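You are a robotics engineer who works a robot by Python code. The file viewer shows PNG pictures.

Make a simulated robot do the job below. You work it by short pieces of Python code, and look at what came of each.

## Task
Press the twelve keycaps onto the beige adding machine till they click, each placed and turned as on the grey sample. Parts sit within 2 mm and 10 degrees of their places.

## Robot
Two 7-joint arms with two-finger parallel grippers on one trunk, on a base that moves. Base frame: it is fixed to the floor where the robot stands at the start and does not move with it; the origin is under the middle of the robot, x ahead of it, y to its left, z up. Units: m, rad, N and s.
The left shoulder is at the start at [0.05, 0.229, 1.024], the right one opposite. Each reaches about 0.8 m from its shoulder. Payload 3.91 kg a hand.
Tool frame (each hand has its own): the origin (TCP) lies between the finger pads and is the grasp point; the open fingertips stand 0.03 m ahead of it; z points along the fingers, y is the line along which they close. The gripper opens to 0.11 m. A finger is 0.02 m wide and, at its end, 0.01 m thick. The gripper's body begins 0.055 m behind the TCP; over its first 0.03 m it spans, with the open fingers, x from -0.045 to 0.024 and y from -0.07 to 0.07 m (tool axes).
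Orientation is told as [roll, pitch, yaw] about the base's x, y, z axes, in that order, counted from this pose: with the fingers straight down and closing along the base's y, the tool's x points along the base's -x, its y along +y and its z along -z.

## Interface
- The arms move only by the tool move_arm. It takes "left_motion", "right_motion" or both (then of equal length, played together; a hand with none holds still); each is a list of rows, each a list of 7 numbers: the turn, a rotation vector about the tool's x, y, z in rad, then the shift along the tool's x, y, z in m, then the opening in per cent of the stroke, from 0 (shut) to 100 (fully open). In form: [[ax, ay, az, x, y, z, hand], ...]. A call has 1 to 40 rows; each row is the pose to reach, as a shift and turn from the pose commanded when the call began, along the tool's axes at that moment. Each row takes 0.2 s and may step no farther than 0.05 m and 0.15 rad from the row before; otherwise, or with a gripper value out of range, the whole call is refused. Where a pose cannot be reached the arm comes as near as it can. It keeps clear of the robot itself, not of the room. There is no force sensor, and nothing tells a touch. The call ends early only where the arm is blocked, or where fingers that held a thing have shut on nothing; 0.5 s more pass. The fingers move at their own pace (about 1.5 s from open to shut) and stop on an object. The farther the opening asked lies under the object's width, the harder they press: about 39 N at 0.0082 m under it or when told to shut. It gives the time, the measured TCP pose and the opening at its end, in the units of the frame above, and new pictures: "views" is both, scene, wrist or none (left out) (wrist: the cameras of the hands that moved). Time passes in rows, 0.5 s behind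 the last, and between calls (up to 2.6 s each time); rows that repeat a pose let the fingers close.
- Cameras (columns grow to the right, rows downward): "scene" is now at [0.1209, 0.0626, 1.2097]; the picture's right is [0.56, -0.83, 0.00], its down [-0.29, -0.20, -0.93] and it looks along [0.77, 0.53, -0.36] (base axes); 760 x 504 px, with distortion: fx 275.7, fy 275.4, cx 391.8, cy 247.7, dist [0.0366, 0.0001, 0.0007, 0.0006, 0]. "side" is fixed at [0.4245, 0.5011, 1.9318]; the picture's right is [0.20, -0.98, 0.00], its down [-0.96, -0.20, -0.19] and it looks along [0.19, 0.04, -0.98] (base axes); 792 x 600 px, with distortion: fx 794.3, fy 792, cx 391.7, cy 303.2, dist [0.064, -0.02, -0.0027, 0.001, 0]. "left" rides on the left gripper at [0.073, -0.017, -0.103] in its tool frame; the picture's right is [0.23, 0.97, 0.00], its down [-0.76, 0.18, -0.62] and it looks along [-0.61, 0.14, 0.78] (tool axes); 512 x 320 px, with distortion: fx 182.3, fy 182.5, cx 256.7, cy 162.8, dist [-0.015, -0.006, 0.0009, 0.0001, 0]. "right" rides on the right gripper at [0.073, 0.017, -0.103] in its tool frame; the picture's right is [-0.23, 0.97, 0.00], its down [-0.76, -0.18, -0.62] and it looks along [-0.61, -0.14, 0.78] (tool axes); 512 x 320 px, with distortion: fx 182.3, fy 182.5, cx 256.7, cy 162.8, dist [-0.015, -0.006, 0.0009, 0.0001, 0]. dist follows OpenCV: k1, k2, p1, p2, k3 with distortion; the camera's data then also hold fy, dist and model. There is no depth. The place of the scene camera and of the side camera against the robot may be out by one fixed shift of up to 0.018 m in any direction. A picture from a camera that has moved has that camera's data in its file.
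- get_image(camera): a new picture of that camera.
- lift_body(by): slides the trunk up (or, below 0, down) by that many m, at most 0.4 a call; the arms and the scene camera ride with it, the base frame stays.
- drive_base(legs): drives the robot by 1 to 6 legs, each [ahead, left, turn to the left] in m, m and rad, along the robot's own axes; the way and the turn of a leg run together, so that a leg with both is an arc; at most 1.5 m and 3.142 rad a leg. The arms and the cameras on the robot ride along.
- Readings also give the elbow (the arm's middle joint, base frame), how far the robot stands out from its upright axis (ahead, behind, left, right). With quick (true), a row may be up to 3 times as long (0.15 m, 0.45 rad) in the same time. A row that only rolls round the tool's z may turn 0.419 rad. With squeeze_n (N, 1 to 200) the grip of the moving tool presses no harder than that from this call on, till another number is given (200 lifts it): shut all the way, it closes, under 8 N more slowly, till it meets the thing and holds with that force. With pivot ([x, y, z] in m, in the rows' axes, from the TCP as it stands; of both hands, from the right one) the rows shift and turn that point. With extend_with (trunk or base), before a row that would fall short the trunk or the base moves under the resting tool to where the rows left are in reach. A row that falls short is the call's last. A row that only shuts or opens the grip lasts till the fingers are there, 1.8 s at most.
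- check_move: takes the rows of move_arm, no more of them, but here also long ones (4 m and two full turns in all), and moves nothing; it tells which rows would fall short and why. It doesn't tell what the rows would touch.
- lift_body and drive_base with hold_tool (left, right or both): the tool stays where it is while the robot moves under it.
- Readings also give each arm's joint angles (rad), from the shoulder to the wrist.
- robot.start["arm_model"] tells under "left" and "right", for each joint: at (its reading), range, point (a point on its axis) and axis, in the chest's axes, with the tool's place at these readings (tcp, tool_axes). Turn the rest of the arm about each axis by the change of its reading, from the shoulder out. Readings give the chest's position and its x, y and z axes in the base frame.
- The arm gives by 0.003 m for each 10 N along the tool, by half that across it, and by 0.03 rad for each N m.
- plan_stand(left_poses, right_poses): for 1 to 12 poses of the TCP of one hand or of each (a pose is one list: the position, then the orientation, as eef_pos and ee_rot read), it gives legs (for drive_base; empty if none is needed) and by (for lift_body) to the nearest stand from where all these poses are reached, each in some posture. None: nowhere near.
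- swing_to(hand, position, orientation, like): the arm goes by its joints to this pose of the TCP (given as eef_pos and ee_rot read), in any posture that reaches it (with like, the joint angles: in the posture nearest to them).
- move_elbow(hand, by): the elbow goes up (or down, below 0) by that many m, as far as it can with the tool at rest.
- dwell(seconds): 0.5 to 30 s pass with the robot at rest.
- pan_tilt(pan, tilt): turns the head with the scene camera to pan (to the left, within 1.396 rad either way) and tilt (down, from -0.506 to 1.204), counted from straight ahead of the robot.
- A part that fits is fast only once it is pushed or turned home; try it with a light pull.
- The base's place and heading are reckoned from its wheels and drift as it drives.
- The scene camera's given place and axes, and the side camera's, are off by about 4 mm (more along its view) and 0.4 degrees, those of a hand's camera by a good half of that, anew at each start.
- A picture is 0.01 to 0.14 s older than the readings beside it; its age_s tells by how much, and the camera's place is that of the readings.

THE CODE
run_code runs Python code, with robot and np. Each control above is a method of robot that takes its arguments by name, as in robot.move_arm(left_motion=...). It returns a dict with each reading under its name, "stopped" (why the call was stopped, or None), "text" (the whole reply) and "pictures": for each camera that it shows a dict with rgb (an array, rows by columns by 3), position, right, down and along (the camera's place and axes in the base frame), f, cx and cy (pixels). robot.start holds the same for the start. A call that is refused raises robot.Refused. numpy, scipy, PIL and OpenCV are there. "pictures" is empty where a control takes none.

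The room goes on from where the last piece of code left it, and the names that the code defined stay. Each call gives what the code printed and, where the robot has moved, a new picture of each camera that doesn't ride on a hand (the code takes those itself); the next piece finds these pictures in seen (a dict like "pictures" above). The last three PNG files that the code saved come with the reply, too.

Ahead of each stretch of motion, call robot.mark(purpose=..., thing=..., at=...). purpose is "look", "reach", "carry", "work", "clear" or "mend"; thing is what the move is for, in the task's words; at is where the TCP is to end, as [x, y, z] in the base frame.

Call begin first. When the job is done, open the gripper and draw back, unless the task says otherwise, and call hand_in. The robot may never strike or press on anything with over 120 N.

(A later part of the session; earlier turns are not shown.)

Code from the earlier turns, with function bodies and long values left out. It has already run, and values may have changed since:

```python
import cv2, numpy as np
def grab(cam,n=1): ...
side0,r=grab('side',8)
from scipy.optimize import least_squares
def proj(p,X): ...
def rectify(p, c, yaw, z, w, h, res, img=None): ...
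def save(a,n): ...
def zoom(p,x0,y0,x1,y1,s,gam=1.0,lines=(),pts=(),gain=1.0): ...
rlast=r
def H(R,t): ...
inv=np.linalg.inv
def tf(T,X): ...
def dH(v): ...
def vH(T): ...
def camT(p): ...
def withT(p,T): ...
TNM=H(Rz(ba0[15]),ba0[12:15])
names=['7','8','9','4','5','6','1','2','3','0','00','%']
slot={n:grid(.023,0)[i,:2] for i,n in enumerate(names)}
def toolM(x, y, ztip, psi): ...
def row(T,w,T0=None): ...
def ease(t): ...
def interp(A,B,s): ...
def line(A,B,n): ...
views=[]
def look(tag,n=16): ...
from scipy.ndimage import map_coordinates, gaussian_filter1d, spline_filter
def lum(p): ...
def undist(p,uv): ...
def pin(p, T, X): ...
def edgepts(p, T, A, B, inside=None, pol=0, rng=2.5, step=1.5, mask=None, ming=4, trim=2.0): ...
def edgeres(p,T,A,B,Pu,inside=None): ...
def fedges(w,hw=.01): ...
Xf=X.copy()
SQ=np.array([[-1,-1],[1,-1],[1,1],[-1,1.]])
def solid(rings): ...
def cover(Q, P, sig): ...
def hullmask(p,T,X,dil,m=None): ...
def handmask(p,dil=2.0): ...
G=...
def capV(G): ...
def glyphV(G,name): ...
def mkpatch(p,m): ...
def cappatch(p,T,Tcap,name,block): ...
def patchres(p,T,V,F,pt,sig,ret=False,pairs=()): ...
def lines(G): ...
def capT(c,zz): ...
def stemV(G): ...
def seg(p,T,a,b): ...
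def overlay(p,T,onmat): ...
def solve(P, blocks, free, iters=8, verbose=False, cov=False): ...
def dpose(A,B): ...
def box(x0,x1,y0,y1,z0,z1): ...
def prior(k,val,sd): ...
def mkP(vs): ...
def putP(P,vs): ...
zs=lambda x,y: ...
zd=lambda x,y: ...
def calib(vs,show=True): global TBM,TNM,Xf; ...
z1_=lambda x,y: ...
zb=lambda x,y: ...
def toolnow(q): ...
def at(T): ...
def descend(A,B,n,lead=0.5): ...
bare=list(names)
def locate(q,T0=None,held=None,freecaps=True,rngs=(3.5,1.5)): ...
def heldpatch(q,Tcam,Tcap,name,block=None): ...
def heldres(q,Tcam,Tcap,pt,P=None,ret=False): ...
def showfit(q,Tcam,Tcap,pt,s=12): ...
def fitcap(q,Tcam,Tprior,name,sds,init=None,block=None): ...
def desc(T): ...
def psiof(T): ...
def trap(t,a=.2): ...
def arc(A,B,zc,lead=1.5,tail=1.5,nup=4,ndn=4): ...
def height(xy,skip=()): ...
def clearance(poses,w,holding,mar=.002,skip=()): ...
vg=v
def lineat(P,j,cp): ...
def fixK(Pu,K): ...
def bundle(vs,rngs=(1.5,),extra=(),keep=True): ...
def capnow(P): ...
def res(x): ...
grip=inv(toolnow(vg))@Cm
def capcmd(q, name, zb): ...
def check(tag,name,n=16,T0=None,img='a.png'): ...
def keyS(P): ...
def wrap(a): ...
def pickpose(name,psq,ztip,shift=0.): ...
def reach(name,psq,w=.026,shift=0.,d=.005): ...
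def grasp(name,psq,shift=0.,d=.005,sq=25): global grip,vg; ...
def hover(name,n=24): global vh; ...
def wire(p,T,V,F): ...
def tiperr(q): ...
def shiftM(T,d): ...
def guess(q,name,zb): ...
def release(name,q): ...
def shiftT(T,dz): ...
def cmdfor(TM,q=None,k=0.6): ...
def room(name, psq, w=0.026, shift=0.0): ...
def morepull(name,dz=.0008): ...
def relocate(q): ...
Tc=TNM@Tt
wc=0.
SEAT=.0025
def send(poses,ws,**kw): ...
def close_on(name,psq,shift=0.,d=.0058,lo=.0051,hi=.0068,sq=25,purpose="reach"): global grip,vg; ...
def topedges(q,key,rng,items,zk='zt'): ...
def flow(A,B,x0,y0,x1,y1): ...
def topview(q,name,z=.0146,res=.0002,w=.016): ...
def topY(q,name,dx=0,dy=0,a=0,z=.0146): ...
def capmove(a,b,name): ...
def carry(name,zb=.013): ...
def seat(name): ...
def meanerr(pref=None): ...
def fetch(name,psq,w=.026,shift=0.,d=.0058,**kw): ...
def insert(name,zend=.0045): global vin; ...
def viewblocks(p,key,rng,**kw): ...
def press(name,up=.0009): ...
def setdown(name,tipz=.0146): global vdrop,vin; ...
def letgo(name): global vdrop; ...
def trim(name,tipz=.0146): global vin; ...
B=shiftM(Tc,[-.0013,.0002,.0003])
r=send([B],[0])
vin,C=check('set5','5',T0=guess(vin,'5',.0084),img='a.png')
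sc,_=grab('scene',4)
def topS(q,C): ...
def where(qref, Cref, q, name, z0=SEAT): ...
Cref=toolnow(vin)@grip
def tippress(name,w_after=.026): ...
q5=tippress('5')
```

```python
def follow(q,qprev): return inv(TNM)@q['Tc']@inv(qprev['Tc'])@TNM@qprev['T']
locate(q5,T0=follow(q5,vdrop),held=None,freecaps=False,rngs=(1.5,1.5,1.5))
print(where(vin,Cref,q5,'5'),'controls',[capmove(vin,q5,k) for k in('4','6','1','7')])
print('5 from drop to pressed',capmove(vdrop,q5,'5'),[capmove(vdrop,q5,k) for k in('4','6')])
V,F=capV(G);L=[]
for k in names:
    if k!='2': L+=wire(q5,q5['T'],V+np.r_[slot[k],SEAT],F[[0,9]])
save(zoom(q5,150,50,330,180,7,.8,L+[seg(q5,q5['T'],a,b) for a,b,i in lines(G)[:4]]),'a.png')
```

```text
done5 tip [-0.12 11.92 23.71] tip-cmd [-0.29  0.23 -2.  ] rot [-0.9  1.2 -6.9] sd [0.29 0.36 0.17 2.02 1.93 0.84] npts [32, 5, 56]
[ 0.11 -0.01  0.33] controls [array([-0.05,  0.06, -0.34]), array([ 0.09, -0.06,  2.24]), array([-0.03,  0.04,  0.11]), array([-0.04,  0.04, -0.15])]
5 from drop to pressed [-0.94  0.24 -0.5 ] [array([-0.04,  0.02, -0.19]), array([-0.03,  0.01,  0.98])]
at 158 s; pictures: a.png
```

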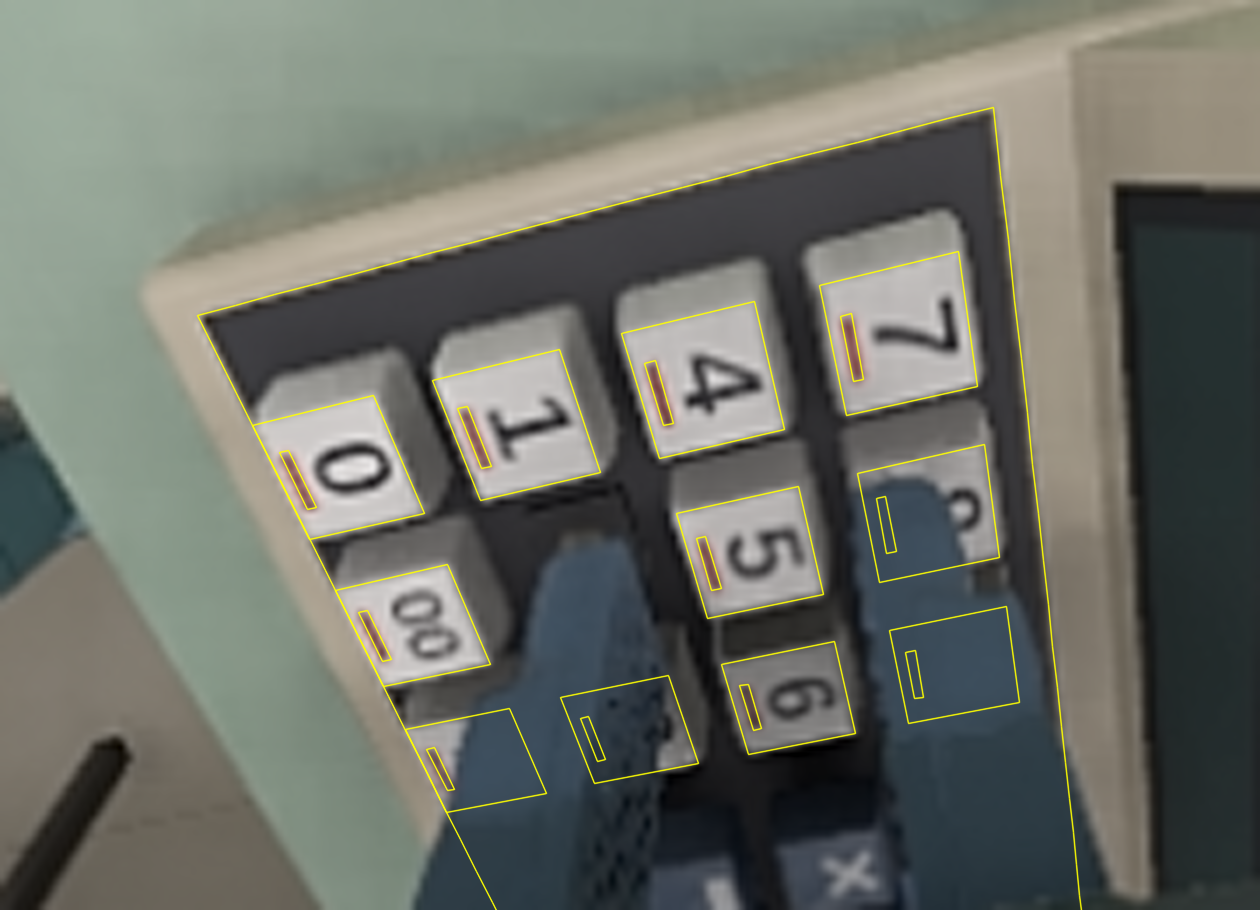

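```python
bare.remove('5'); q5['bare']=list(bare)
def coarse(q,T0,ks=('7','4','1','0')):
    ts={k:topY(q5,k)[0] for k in ks}; best=(-9,None); lum(q)
    for dx in np.arange(-3,3.1,.6):
        for dy in np.arange(-3,3.1,.6):
            for dz in(-1.5,0,1.5):
                T=H(np.eye(3),np.array([dx,dy,dz])*1e-3)@T0; q['T']=T
                s=np.mean([np.corrcoef(ts[k],topY(q,k)[0])[0,1] for k in ks])
                if s>best[0]: best=(s,T)
    print('match %.2f'%best[0]); return best[1]
def see(tag,name,held=True,img='b.png'):
    q=look(tag+name,24); T0=coarse(q,H(np.eye(3),meanerr())@inv(TNM)@Tc@Xf)
    C=locate(q,T0=T0,held=grip if held else None,freecaps=False,rngs=(1.5,1.5,1.5))@grip
    if held: print('cap',desc(C),'off',np.round((C[:2,3]-slot[name])*1e3,2),'slip px',flow(vg,q,250,122,268,140),'chest',rlast['chest axes'][0][2])
    V,F=capV(G);L=[seg(q,q['T'],a,b) for a,b,i in lines(G)[:4]]
    for k in names:
        if k!=name or not held: L+=wire(q,q['T'],V+np.r_[slot[k],SEAT],F[[0,9]])
    save(zoom(q,170,45,360,180,7,.8,L),img); return q,C
fetch('2',-90,d=.005,lo=.0046,hi=.0054); carry('2',.0115); vh,C=see('hov','2')
```

```text
room []
clear (0.011, np.float64(0.1)) psi -97.46369097138626
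rows 11 t 160.4 stopped None err [-1.8 -0.5 -2.8 -0.  -1.7 -0.4] w 0.026 q [1.995, 0.712, -2.009, 1.616, -1.26, 1.414, -0.63]
low2 tip [173.1   42.61 -19.82] tip-cmd [-0.8  -1.02 -1.58] rot [-0.1 -6.1 -3.1] sd [0.07 0.05 0.03 0.36 0.48 0.21] npts [15, 73, 9, 36, 58, 119]
depth 6.41 to go [1.51 1.06 1.41]
rows 2 t 161.4 stopped None err [-0.9 -0.3 -1.7 -0.7 -0.9 -0.5] w 0.0171 q [1.995, 0.71, -2.007, 1.604, -1.257, 1.421, -0.642]
grip2 tip [174.94  44.96 -17.44] tip-cmd [-0.48  0.26 -0.6 ] rot [-0.6 -7.  -3.1] sd [0.07 0.06 0.03 0.39 0.55 0.21] npts [13, 72, 10, 37, 59, 117]
cap shift [0.28 1.24] grip (array([ 0.1 , -0.06, 38.18]), array([  -0.3,    0. , -179.6])) 0.61 depth 4.02
Traceback (most recent call last):
  File "code71", line 20, in <module>
    fetch('2',-90,d=.005,lo=.0046,hi=.0054); carry('2',.0115); vh,C=see('hov','2')
    ~~~~~^^^^^^^^^^^^^^^^^^^^^^^^^^^^^^^^^^
  File "code55", line 12, in fetch
    send(ps,[wc]*2+[w]*(len(ps)-2)); close_on(name,psq,shift,d,**kw)
                                     ~~~~~~~~^^^^^^^^^^^^^^^^^^^^^^^
  File "code39", line 23, in close_on
    assert dn>.0044,'shallow'
           ^^^^^^^^
AssertionError: shallow
at 161 s; pictures: scene, side, a.png
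```

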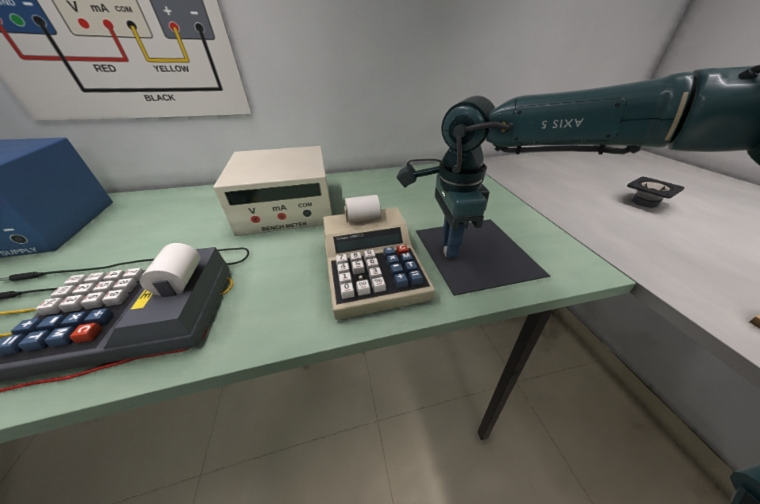

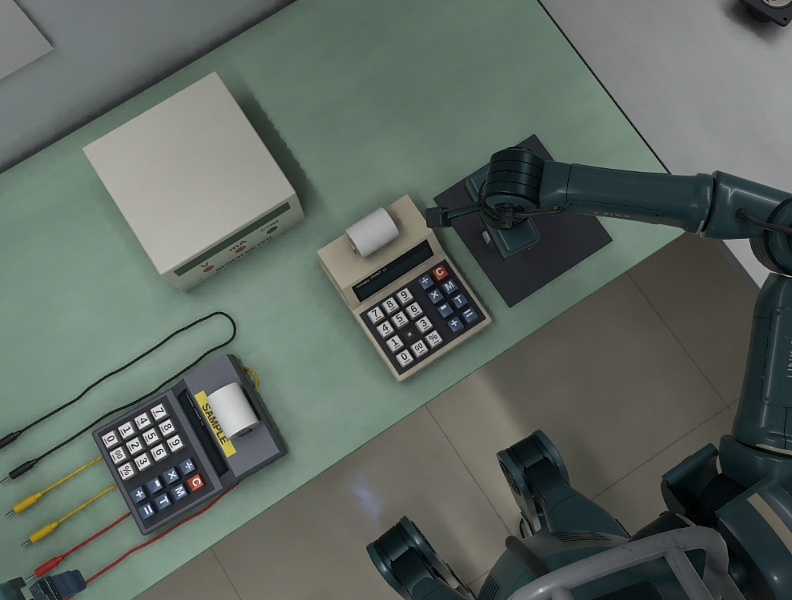

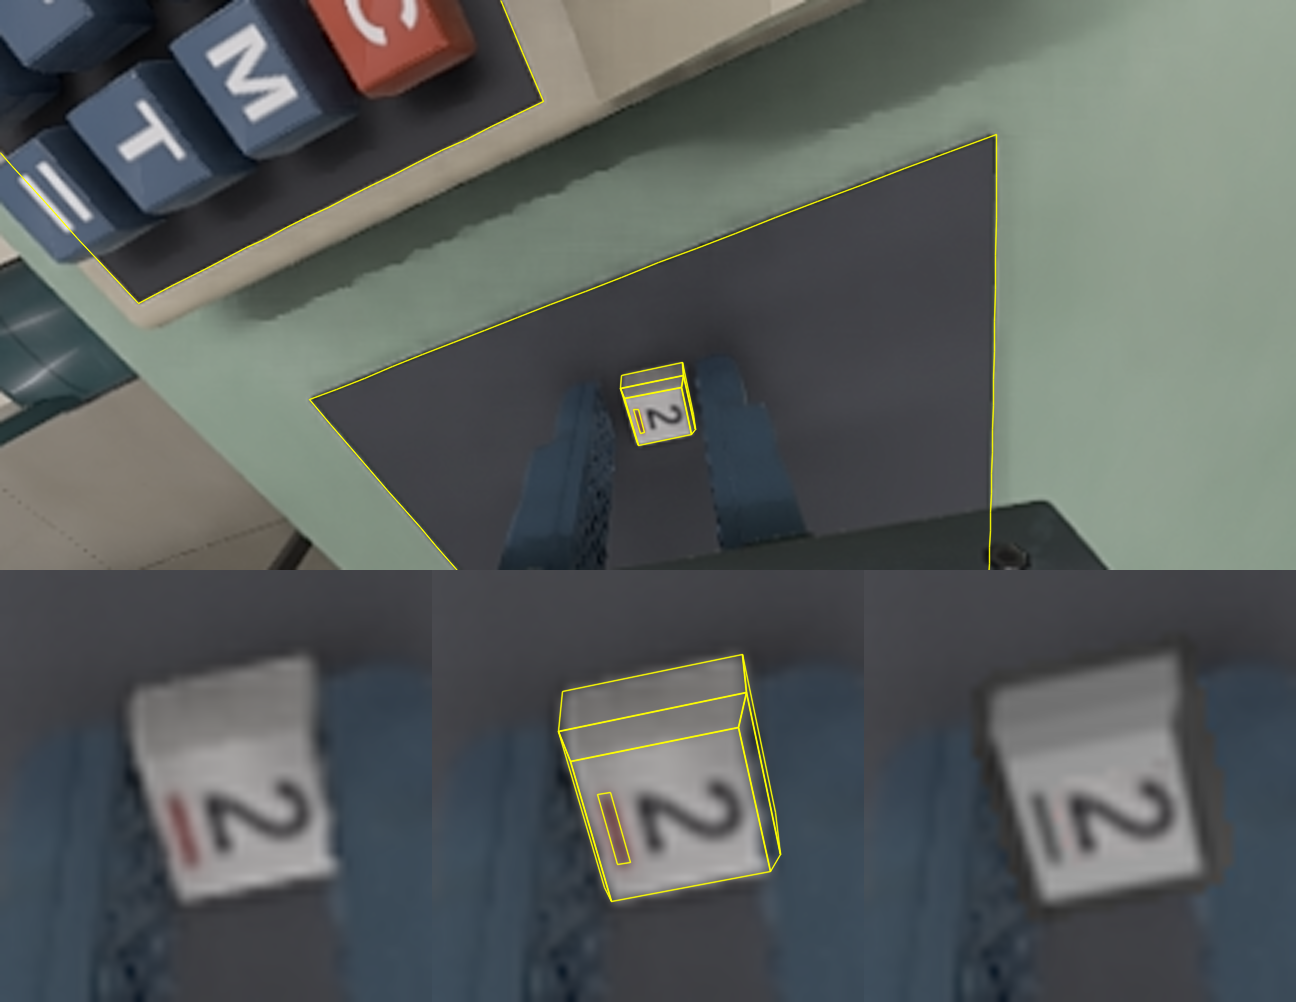

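```python
B=TNM@capT([*slot['2'],0],.0115)@inv(grip); tip=tf(inv(TNM)@B,[0,0,.03])-meanerr(); B=TNM@toolM(*tip,psiof(B))
robot.mark(purpose="carry",thing="keycap 2",at=at(B))
r=send([shiftM(Tc,[0,0,.003]),shiftM(Tc,[0,0,.006])],[0,0])
q=look('lift2',24); views.pop(); sl=flow(vg,q,250,122,268,140); print('slip px',sl)
if np.abs(sl).max()<.08:
    ps=arc(Tc,B,.046,lead=1.,tail=2.5,nup=4,ndn=5); cl=clearance(ps,.0176,True,skip=('2',)); print('clear',cl); assert cl[0]>.002
    send(ps,[0]*len(ps)); vh,C=see('hov','2')
```

```text
rows 2 t 162.3 stopped None err [-0.5 -1.3  0.  -2.8 -1.4 -1.5] w 0.0171 q [2.005, 0.714, -2.0, 1.604, -1.25, 1.436, -0.644]
slip px [-0.03 -0.05]
clear (0.0054, np.float64(10.0))
rows 10 t 164.5 stopped None err [-0.1  0.9 -1.8 -1.1 -0.5 -1.6] w 0.0171 q [2.037, 0.339, -1.874, 1.644, -1.138, 1.417, -0.372]
match 0.95
hov2 tip [ -0.47 -10.89  18.56] tip-cmd [-0.68  0.35 -1.83] rot [-1.  -2.6 -4.6] sd [0.26 0.28 0.15 1.66 1.77 0.67] npts [30, 6, 60]
cap (array([ -0.55, -10.95,  10.38]), array([-0.3, -0. ,  0.2])) off [-0.55  0.55] slip px [-0.06 -0.8 ] chest 0.0
at 165 s; pictures: scene, side, b.png
```

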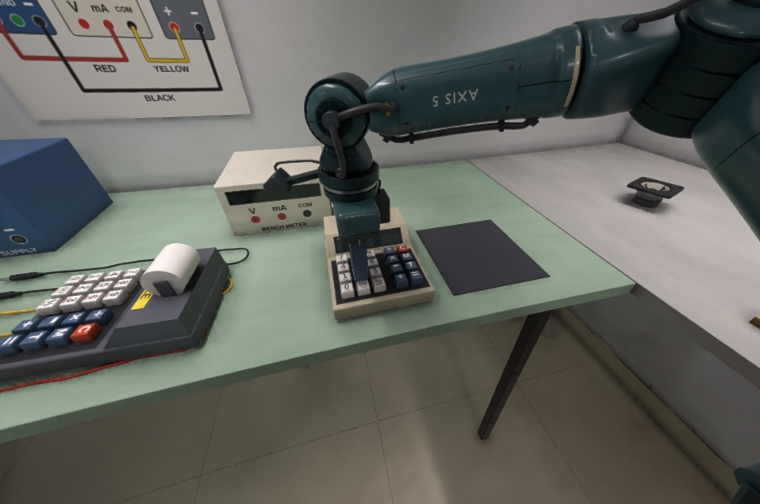

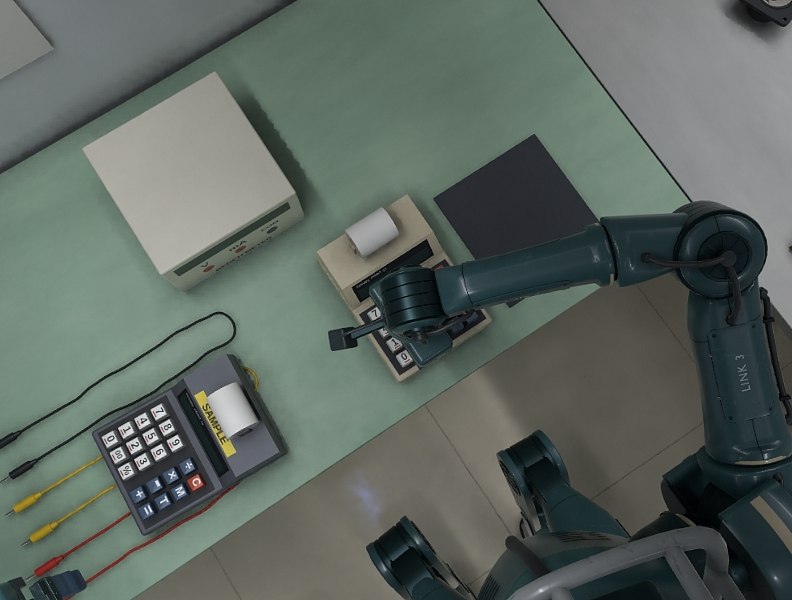

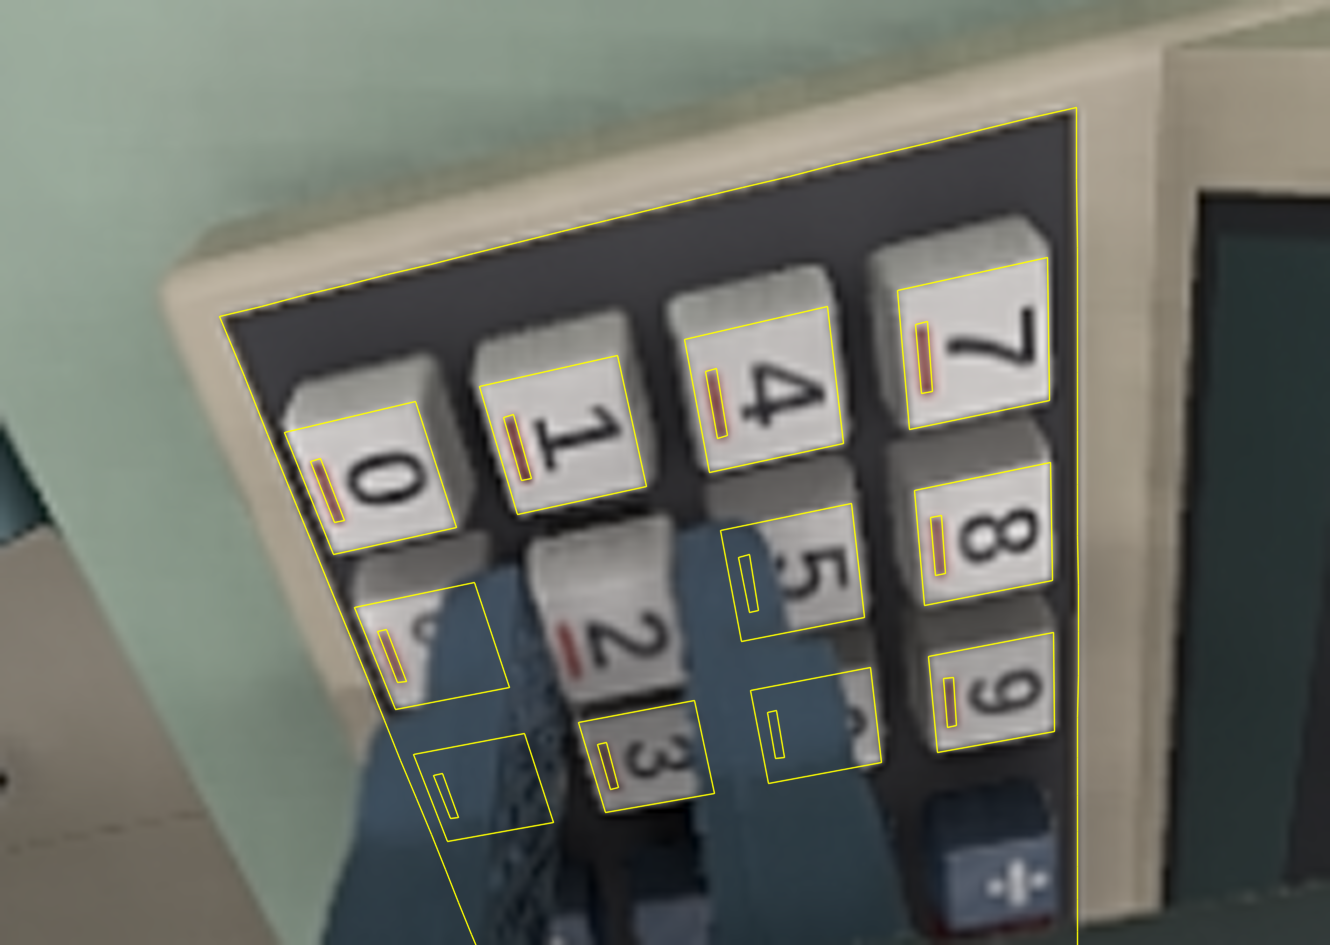

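```python
def gripslip(q):
    a=dict(vg,T=Xf);b=dict(q,T=Xf);t,u,v_=topS(a,grip)
    def f(x):
        y=topS(b,H(np.eye(3),[x[0]*1e-3,x[1]*1e-3,0])@grip)[0]; A=np.c_[y,y*u,y*v_,y*u*u,y*v_*v_,np.ones(len(y))]
        return A@np.linalg.lstsq(A,t,rcond=None)[0]-t
    return np.round(least_squares(f,[.01,.01]).x,2)
g2,sd,pt,cc=fitcap(vh,Xf,grip,'2',[.003,.003,.00005,.005,.005,.05]); print(dpose(g2,grip)*1e3,gripslip(vh))
save(np.vstack([showfit(vg,Xf,grip,heldpatch(vg,Xf,grip,'2'),9),showfit(vh,Xf,grip,heldpatch(vh,Xf,grip,'2'),9)]),'a.png')
```

```text
[ 0.0427  0.0658  0.0032 -3.358   3.107   1.5713] [-0.03  0.01]
at 165 s; pictures: a.png
```

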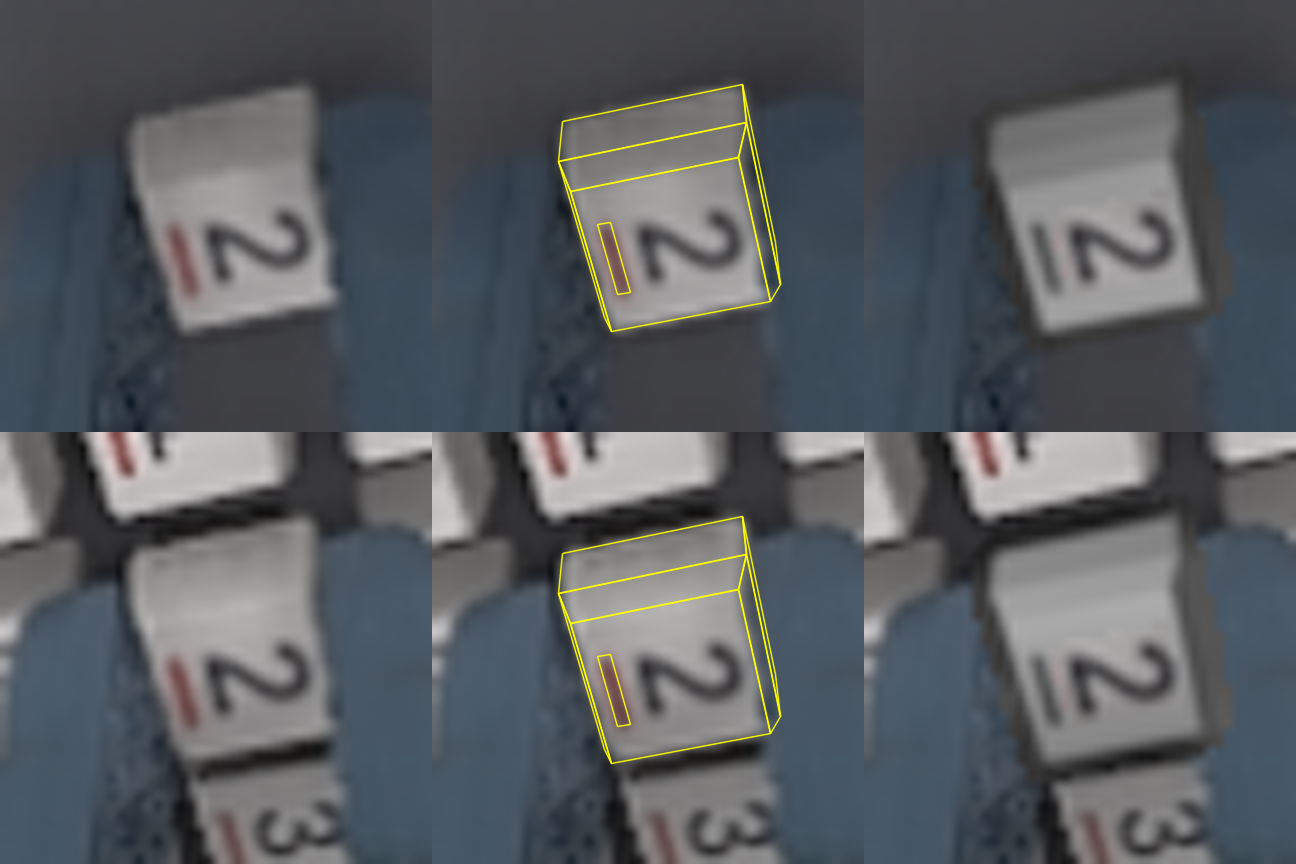

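```python
ps=[capcmd(vh,'2',z_) for z_ in(.0092,.0073)]
robot.mark(purpose="carry",thing="keycap 2",at=at(ps[-1]))
send(ps,[0,0]); vin,C=see('set','2',img='a.png'); print(gripslip(vin))
def drop2():
    global vdrop,Cref
    Cref=toolnow(vin)@grip
    robot.mark(purpose="clear",thing="keycap 2",at=at(Tc))
    send([Tc],[.0215]); vdrop,_=see('drop','2',held=False)
    for z0 in(.0025,.0042): print(z0,where(vin,Cref,vdrop,'2',z0))
if C[2,3]<.0087 and np.abs(C[:2,3]-slot['2']).max()<.00055: drop2()
```

```text
rows 2 t 165.2 stopped None err [-0.3 -0.3  0.1 -1.1  0.9  3.8] w 0.0171 q [2.033, 0.342, -1.874, 1.649, -1.143, 1.415, -0.38]
match 0.95
set2 tip [  0.56 -11.19  16.42] tip-cmd [-0.19  0.6  -0.9 ] rot [ 0.9 -3.   0.7] sd [0.24 0.3  0.14 1.74 1.66 0.76] npts [29, 6, 61]
cap (array([  0.49, -11.24,   8.24]), array([0.3, 0.1, 0.2])) off [0.49 0.26] slip px [ 0.03 -0.52] chest -0.0001
[-0.03  0.  ]
rows 1 t 165.8 stopped None err [-0.3 -0.4  0.   0.3  0.9  1.8] w 0.0214 q [2.033, 0.342, -1.874, 1.649, -1.143, 1.414, -0.38]
match 0.97
drop2 tip [  0.7  -11.21  16.31] tip-cmd [-0.05  0.58 -1.01] rot [ 0.9 -2.2  0.7] sd [0.23 0.3  0.14 1.74 1.65 0.76] npts [23, 6, 61]
0.0025 [ 0.49 -0.49 -1.67]
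0.0042 [-0.43 -0.27 -1.57]
at 166 s; pictures: scene, side, a.png, b.png
```

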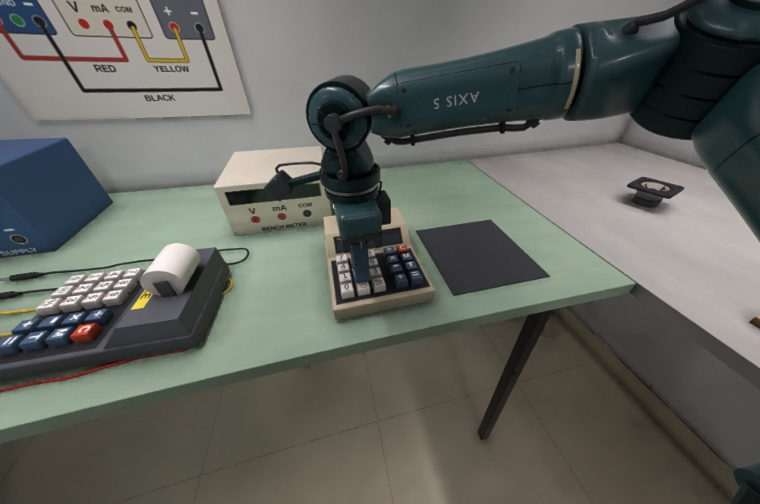

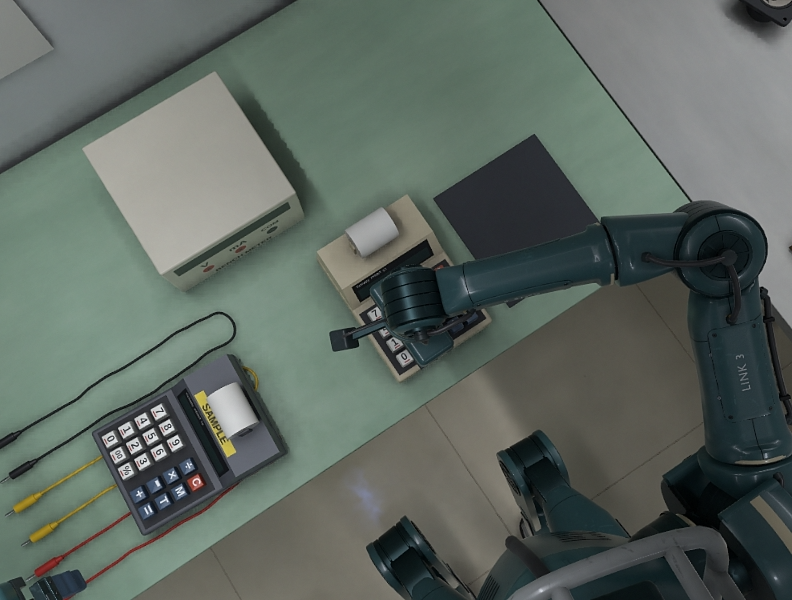

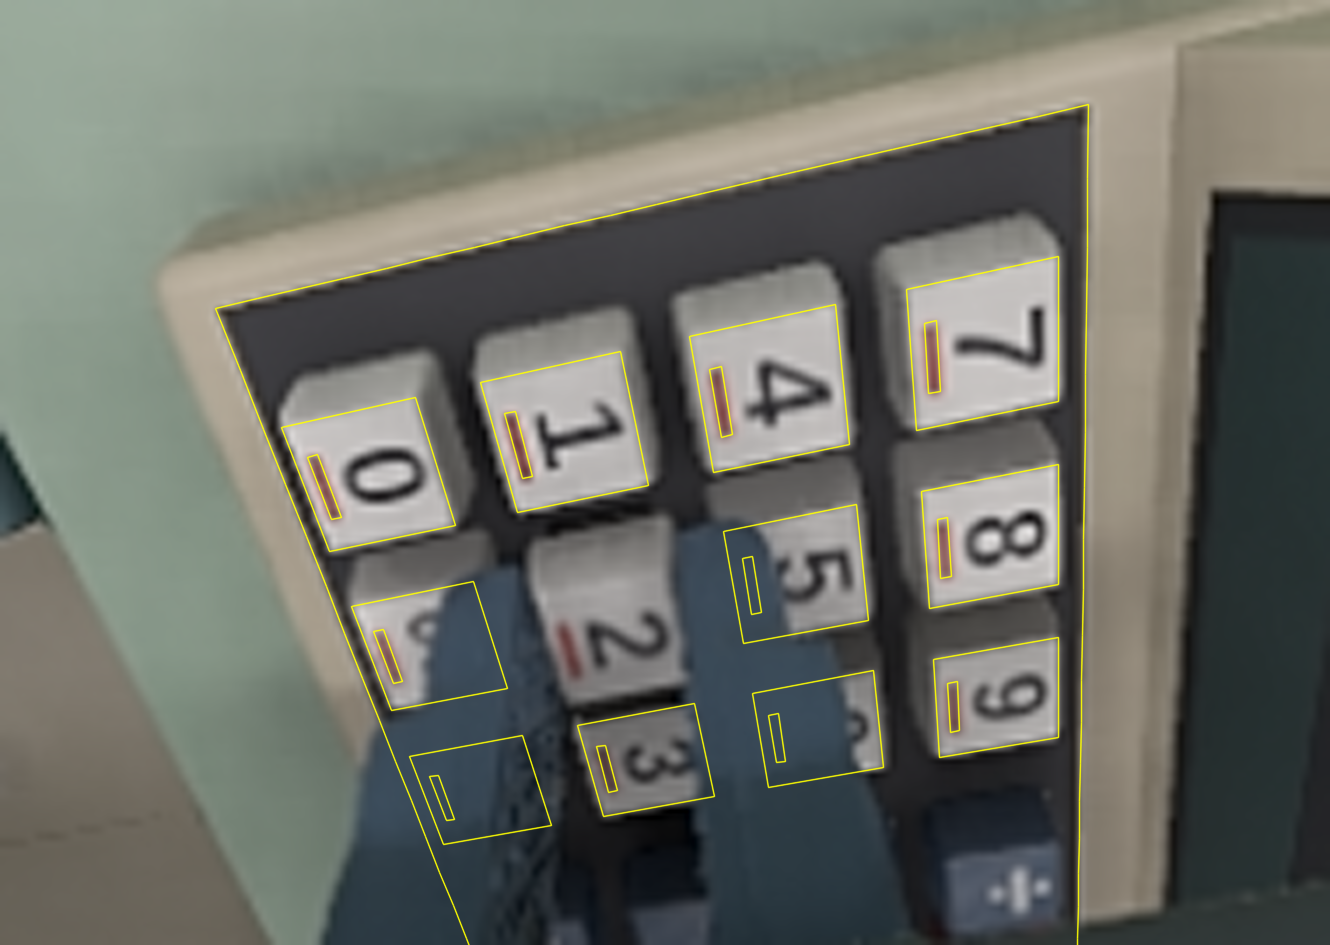

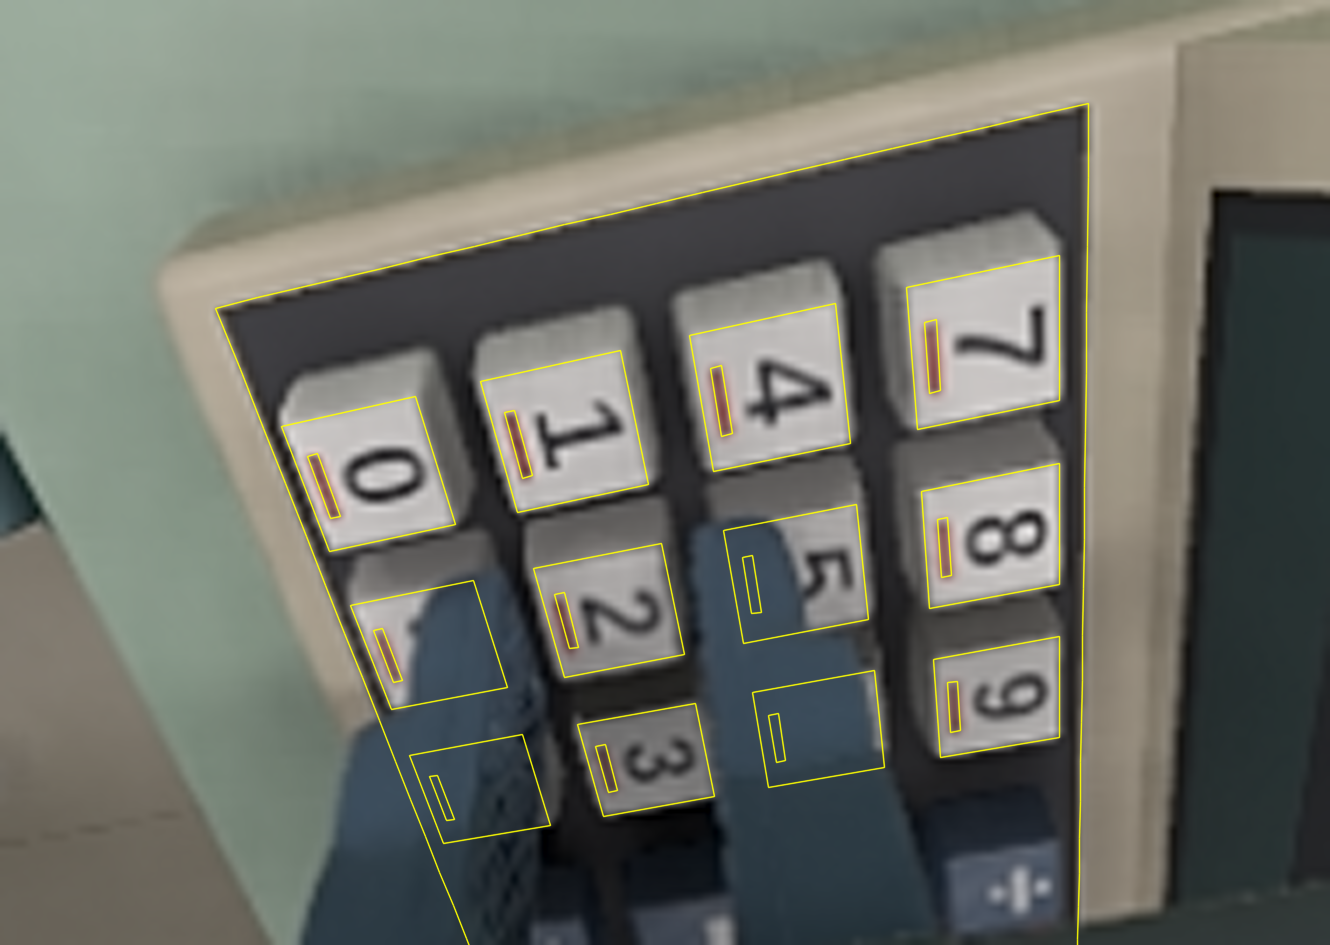

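```python
ps_=psiof(Tc); me=meanerr(); P_=lambda z_:shiftM(TNM@toolM(*slot['2'],z_*1e-3,ps_),-me)
robot.mark(purpose="work",thing="keycap 2",at=at(P_(15.5)))
r=send([P_(z_) for z_ in(22.5,22.5,18,13,9.0,9.0,16,23,26)],[wc,0,0,0,0,0,0,0,.03])
bare.remove('2'); q2,_=see('done','2',held=False,img='a.png')
print(where(vin,Cref,q2,'2'),'controls',[capmove(vin,q2,k) for k in('1','3','4','0')])
```

```text
rows 9 t 168.8 stopped None err [-0.8  0.5 -0.3 -3.2 -2.7  1.8] w 0.0299 q [2.042, 0.339, -1.859, 1.635, -1.133, 1.44, -0.384]
match 0.98
done2 tip [  0.11 -10.91  25.92] tip-cmd [-0.08  0.42 -0.84] rot [-0.3 -6.   1.4] sd [0.22 0.33 0.15 1.88 1.47 0.77] npts [14, 6, 58]
[ 0.06 -0.06 -0.92] controls [array([ 0.02,  0.02, -0.28]), array([-0.02,  0.02,  1.2 ]), array([ 0.03, -0.  ,  0.29]), array([0.05, 0.02, 0.24])]
at 169 s; pictures: scene, side, a.png
```

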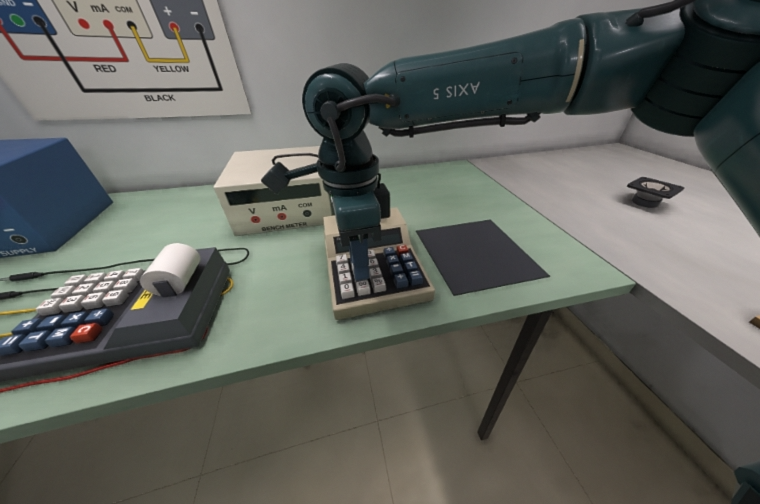

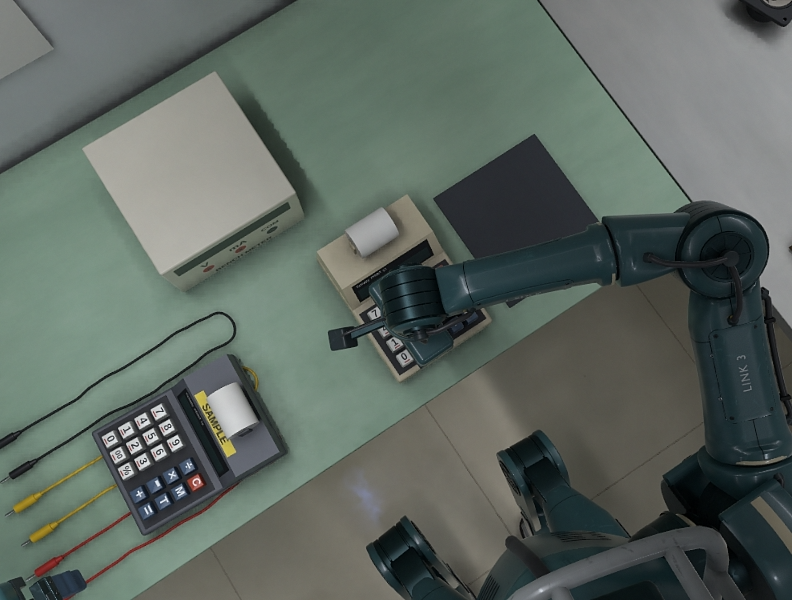

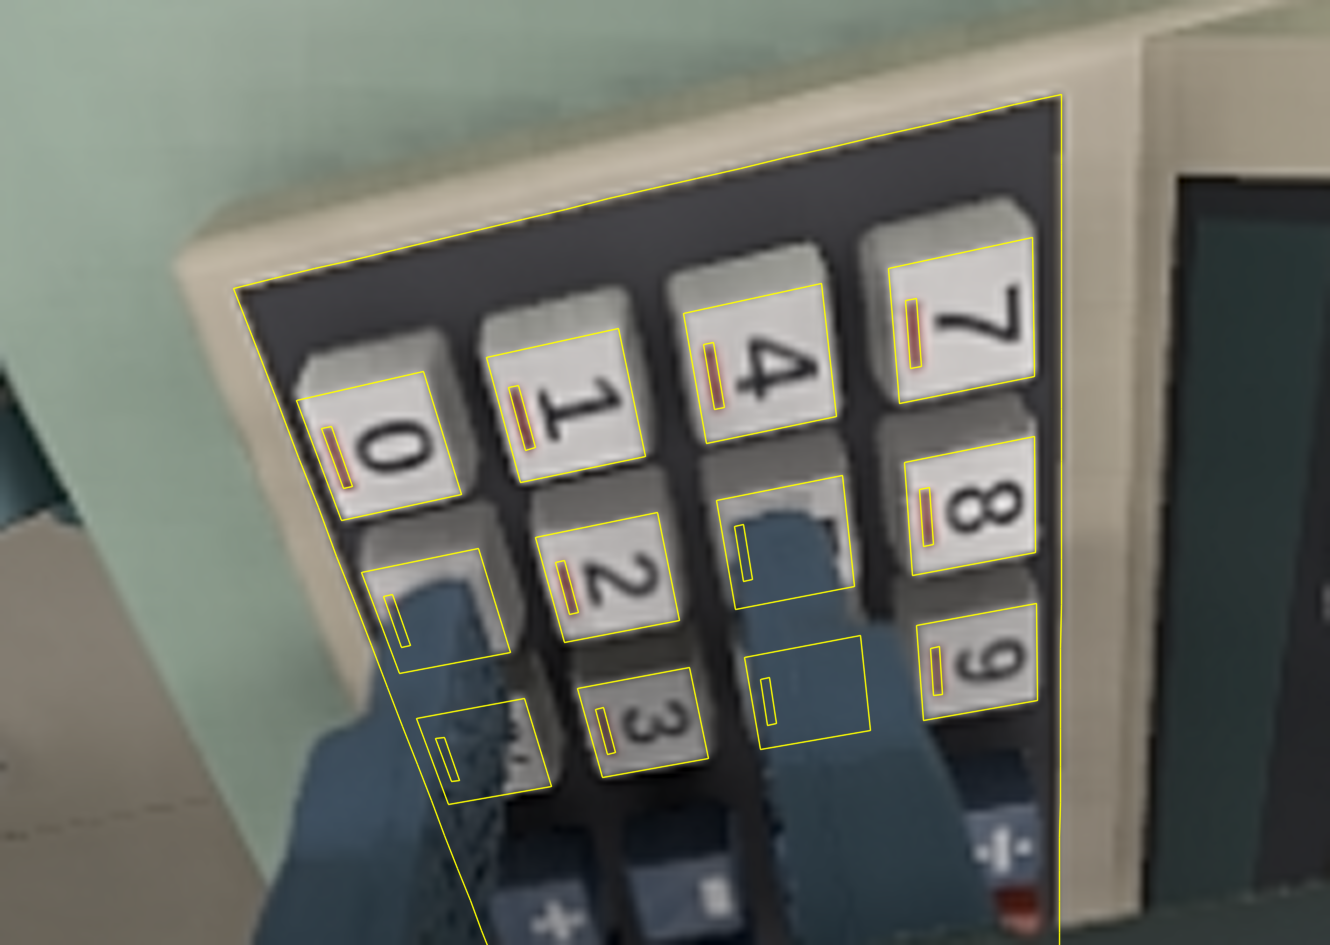

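```python
B=shiftM(Tc,[.01,.005,.105])
robot.mark(purpose="clear",thing="beige adding machine",at=at(B))
send(line(Tc,B,7),[.045,.065,.085,.11,.11,.11,.11])
qf,_=see('final','2',held=False,img='a.png')
sc,_=grab('scene',6); sd_,_=grab('side',4)
# each cap's top against its place
for k in names:
    Q=np.c_[SQ*G['ht'],np.zeros(4)];Bk=[]
    for i in range(4):
        e=np.array([Q[i],Q[(i+1)%4],[0,0,0]]); a,b,ins=e+np.r_[slot[k],.0147]
        u=edgepts(qf,qf['T'],a,b,ins,-1,1.3,1.,mask=handmask(qf),ming=4,trim=1.5)
        if len(u): Bk.append((['x'],lambda P,e=e,Pu=undist(qf,u):(lambda E:edgeres(qf,qf['T'],E[0],E[1],Pu,E[2])/.3)(tf(capT(P['x'],.0147),e)),True))
    P={'x':np.r_[slot[k],0.]}; solve(P,Bk,['x']); print('%3s'%k,np.round((P['x'][:2]-slot[k])*1e3,2),round(np.degrees(P['x'][2]),1),len(Bk))
Ts=inv(capT([-.3616,.0595,-1.627],0))@side0['T']
save(np.hstack([rectify(withT(qf,qf['T']),(.03,0),np.pi/2,.0147,.15,.11,.0002),rectify(withT(side0,Ts),(.03,0),np.pi/2,.0146,.15,.11,.0002)]),'b.png')
save(zoom(sc,315,185,560,330,6),'c.png')
for nm,bx in(('sample',(85,420,115,450)),('meter',(75,135,100,160)),('mat',(520,128,548,150))): print(nm,flow(side0,sd_,*bx))
```

```text
rows 7 t 170.5 stopped None err [-0.   0.5 -1.3  1.   1.6  3.8] w 0.1099 q [2.182, 0.326, -1.77, 1.459, -1.002, 1.651, -0.49]
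match 0.92
final2 tip [  8.25  -4.44 130.15] tip-cmd [-1.94  1.89 -1.61] rot [-1.5 -9.6  3.4] sd [0.28 0.53 0.23 1.99 1.15 0.6 ] npts [41, 9, 37, 12, 24]
  7 [-0.04 -0.01] 1.3 4
  8 [-0.17  0.21] 1.7 4
  9 [-0.17  0.03] 0.4 4
  4 [0.   0.21] 0.9 4
  5 [-0.14 -0.17] 0.9 4
  6 [-0.21  0.14] -0.8 4
  1 [0.12 0.02] 0.7 4
  2 [-0.05 -0.07] 0.3 4
  3 [-0.12 -0.05] 1.1 4
  0 [ 0.21 -0.07] -0.1 4
 00 [ 0.04 -0.17] -0.1 4
  % [-0.14 -0.05] -0.2 4
sample [-0.    0.03]
meter [0.03 0.05]
mat [0.   0.03]
at 171 s; pictures: scene, side, a.png, b.png, c.png
```

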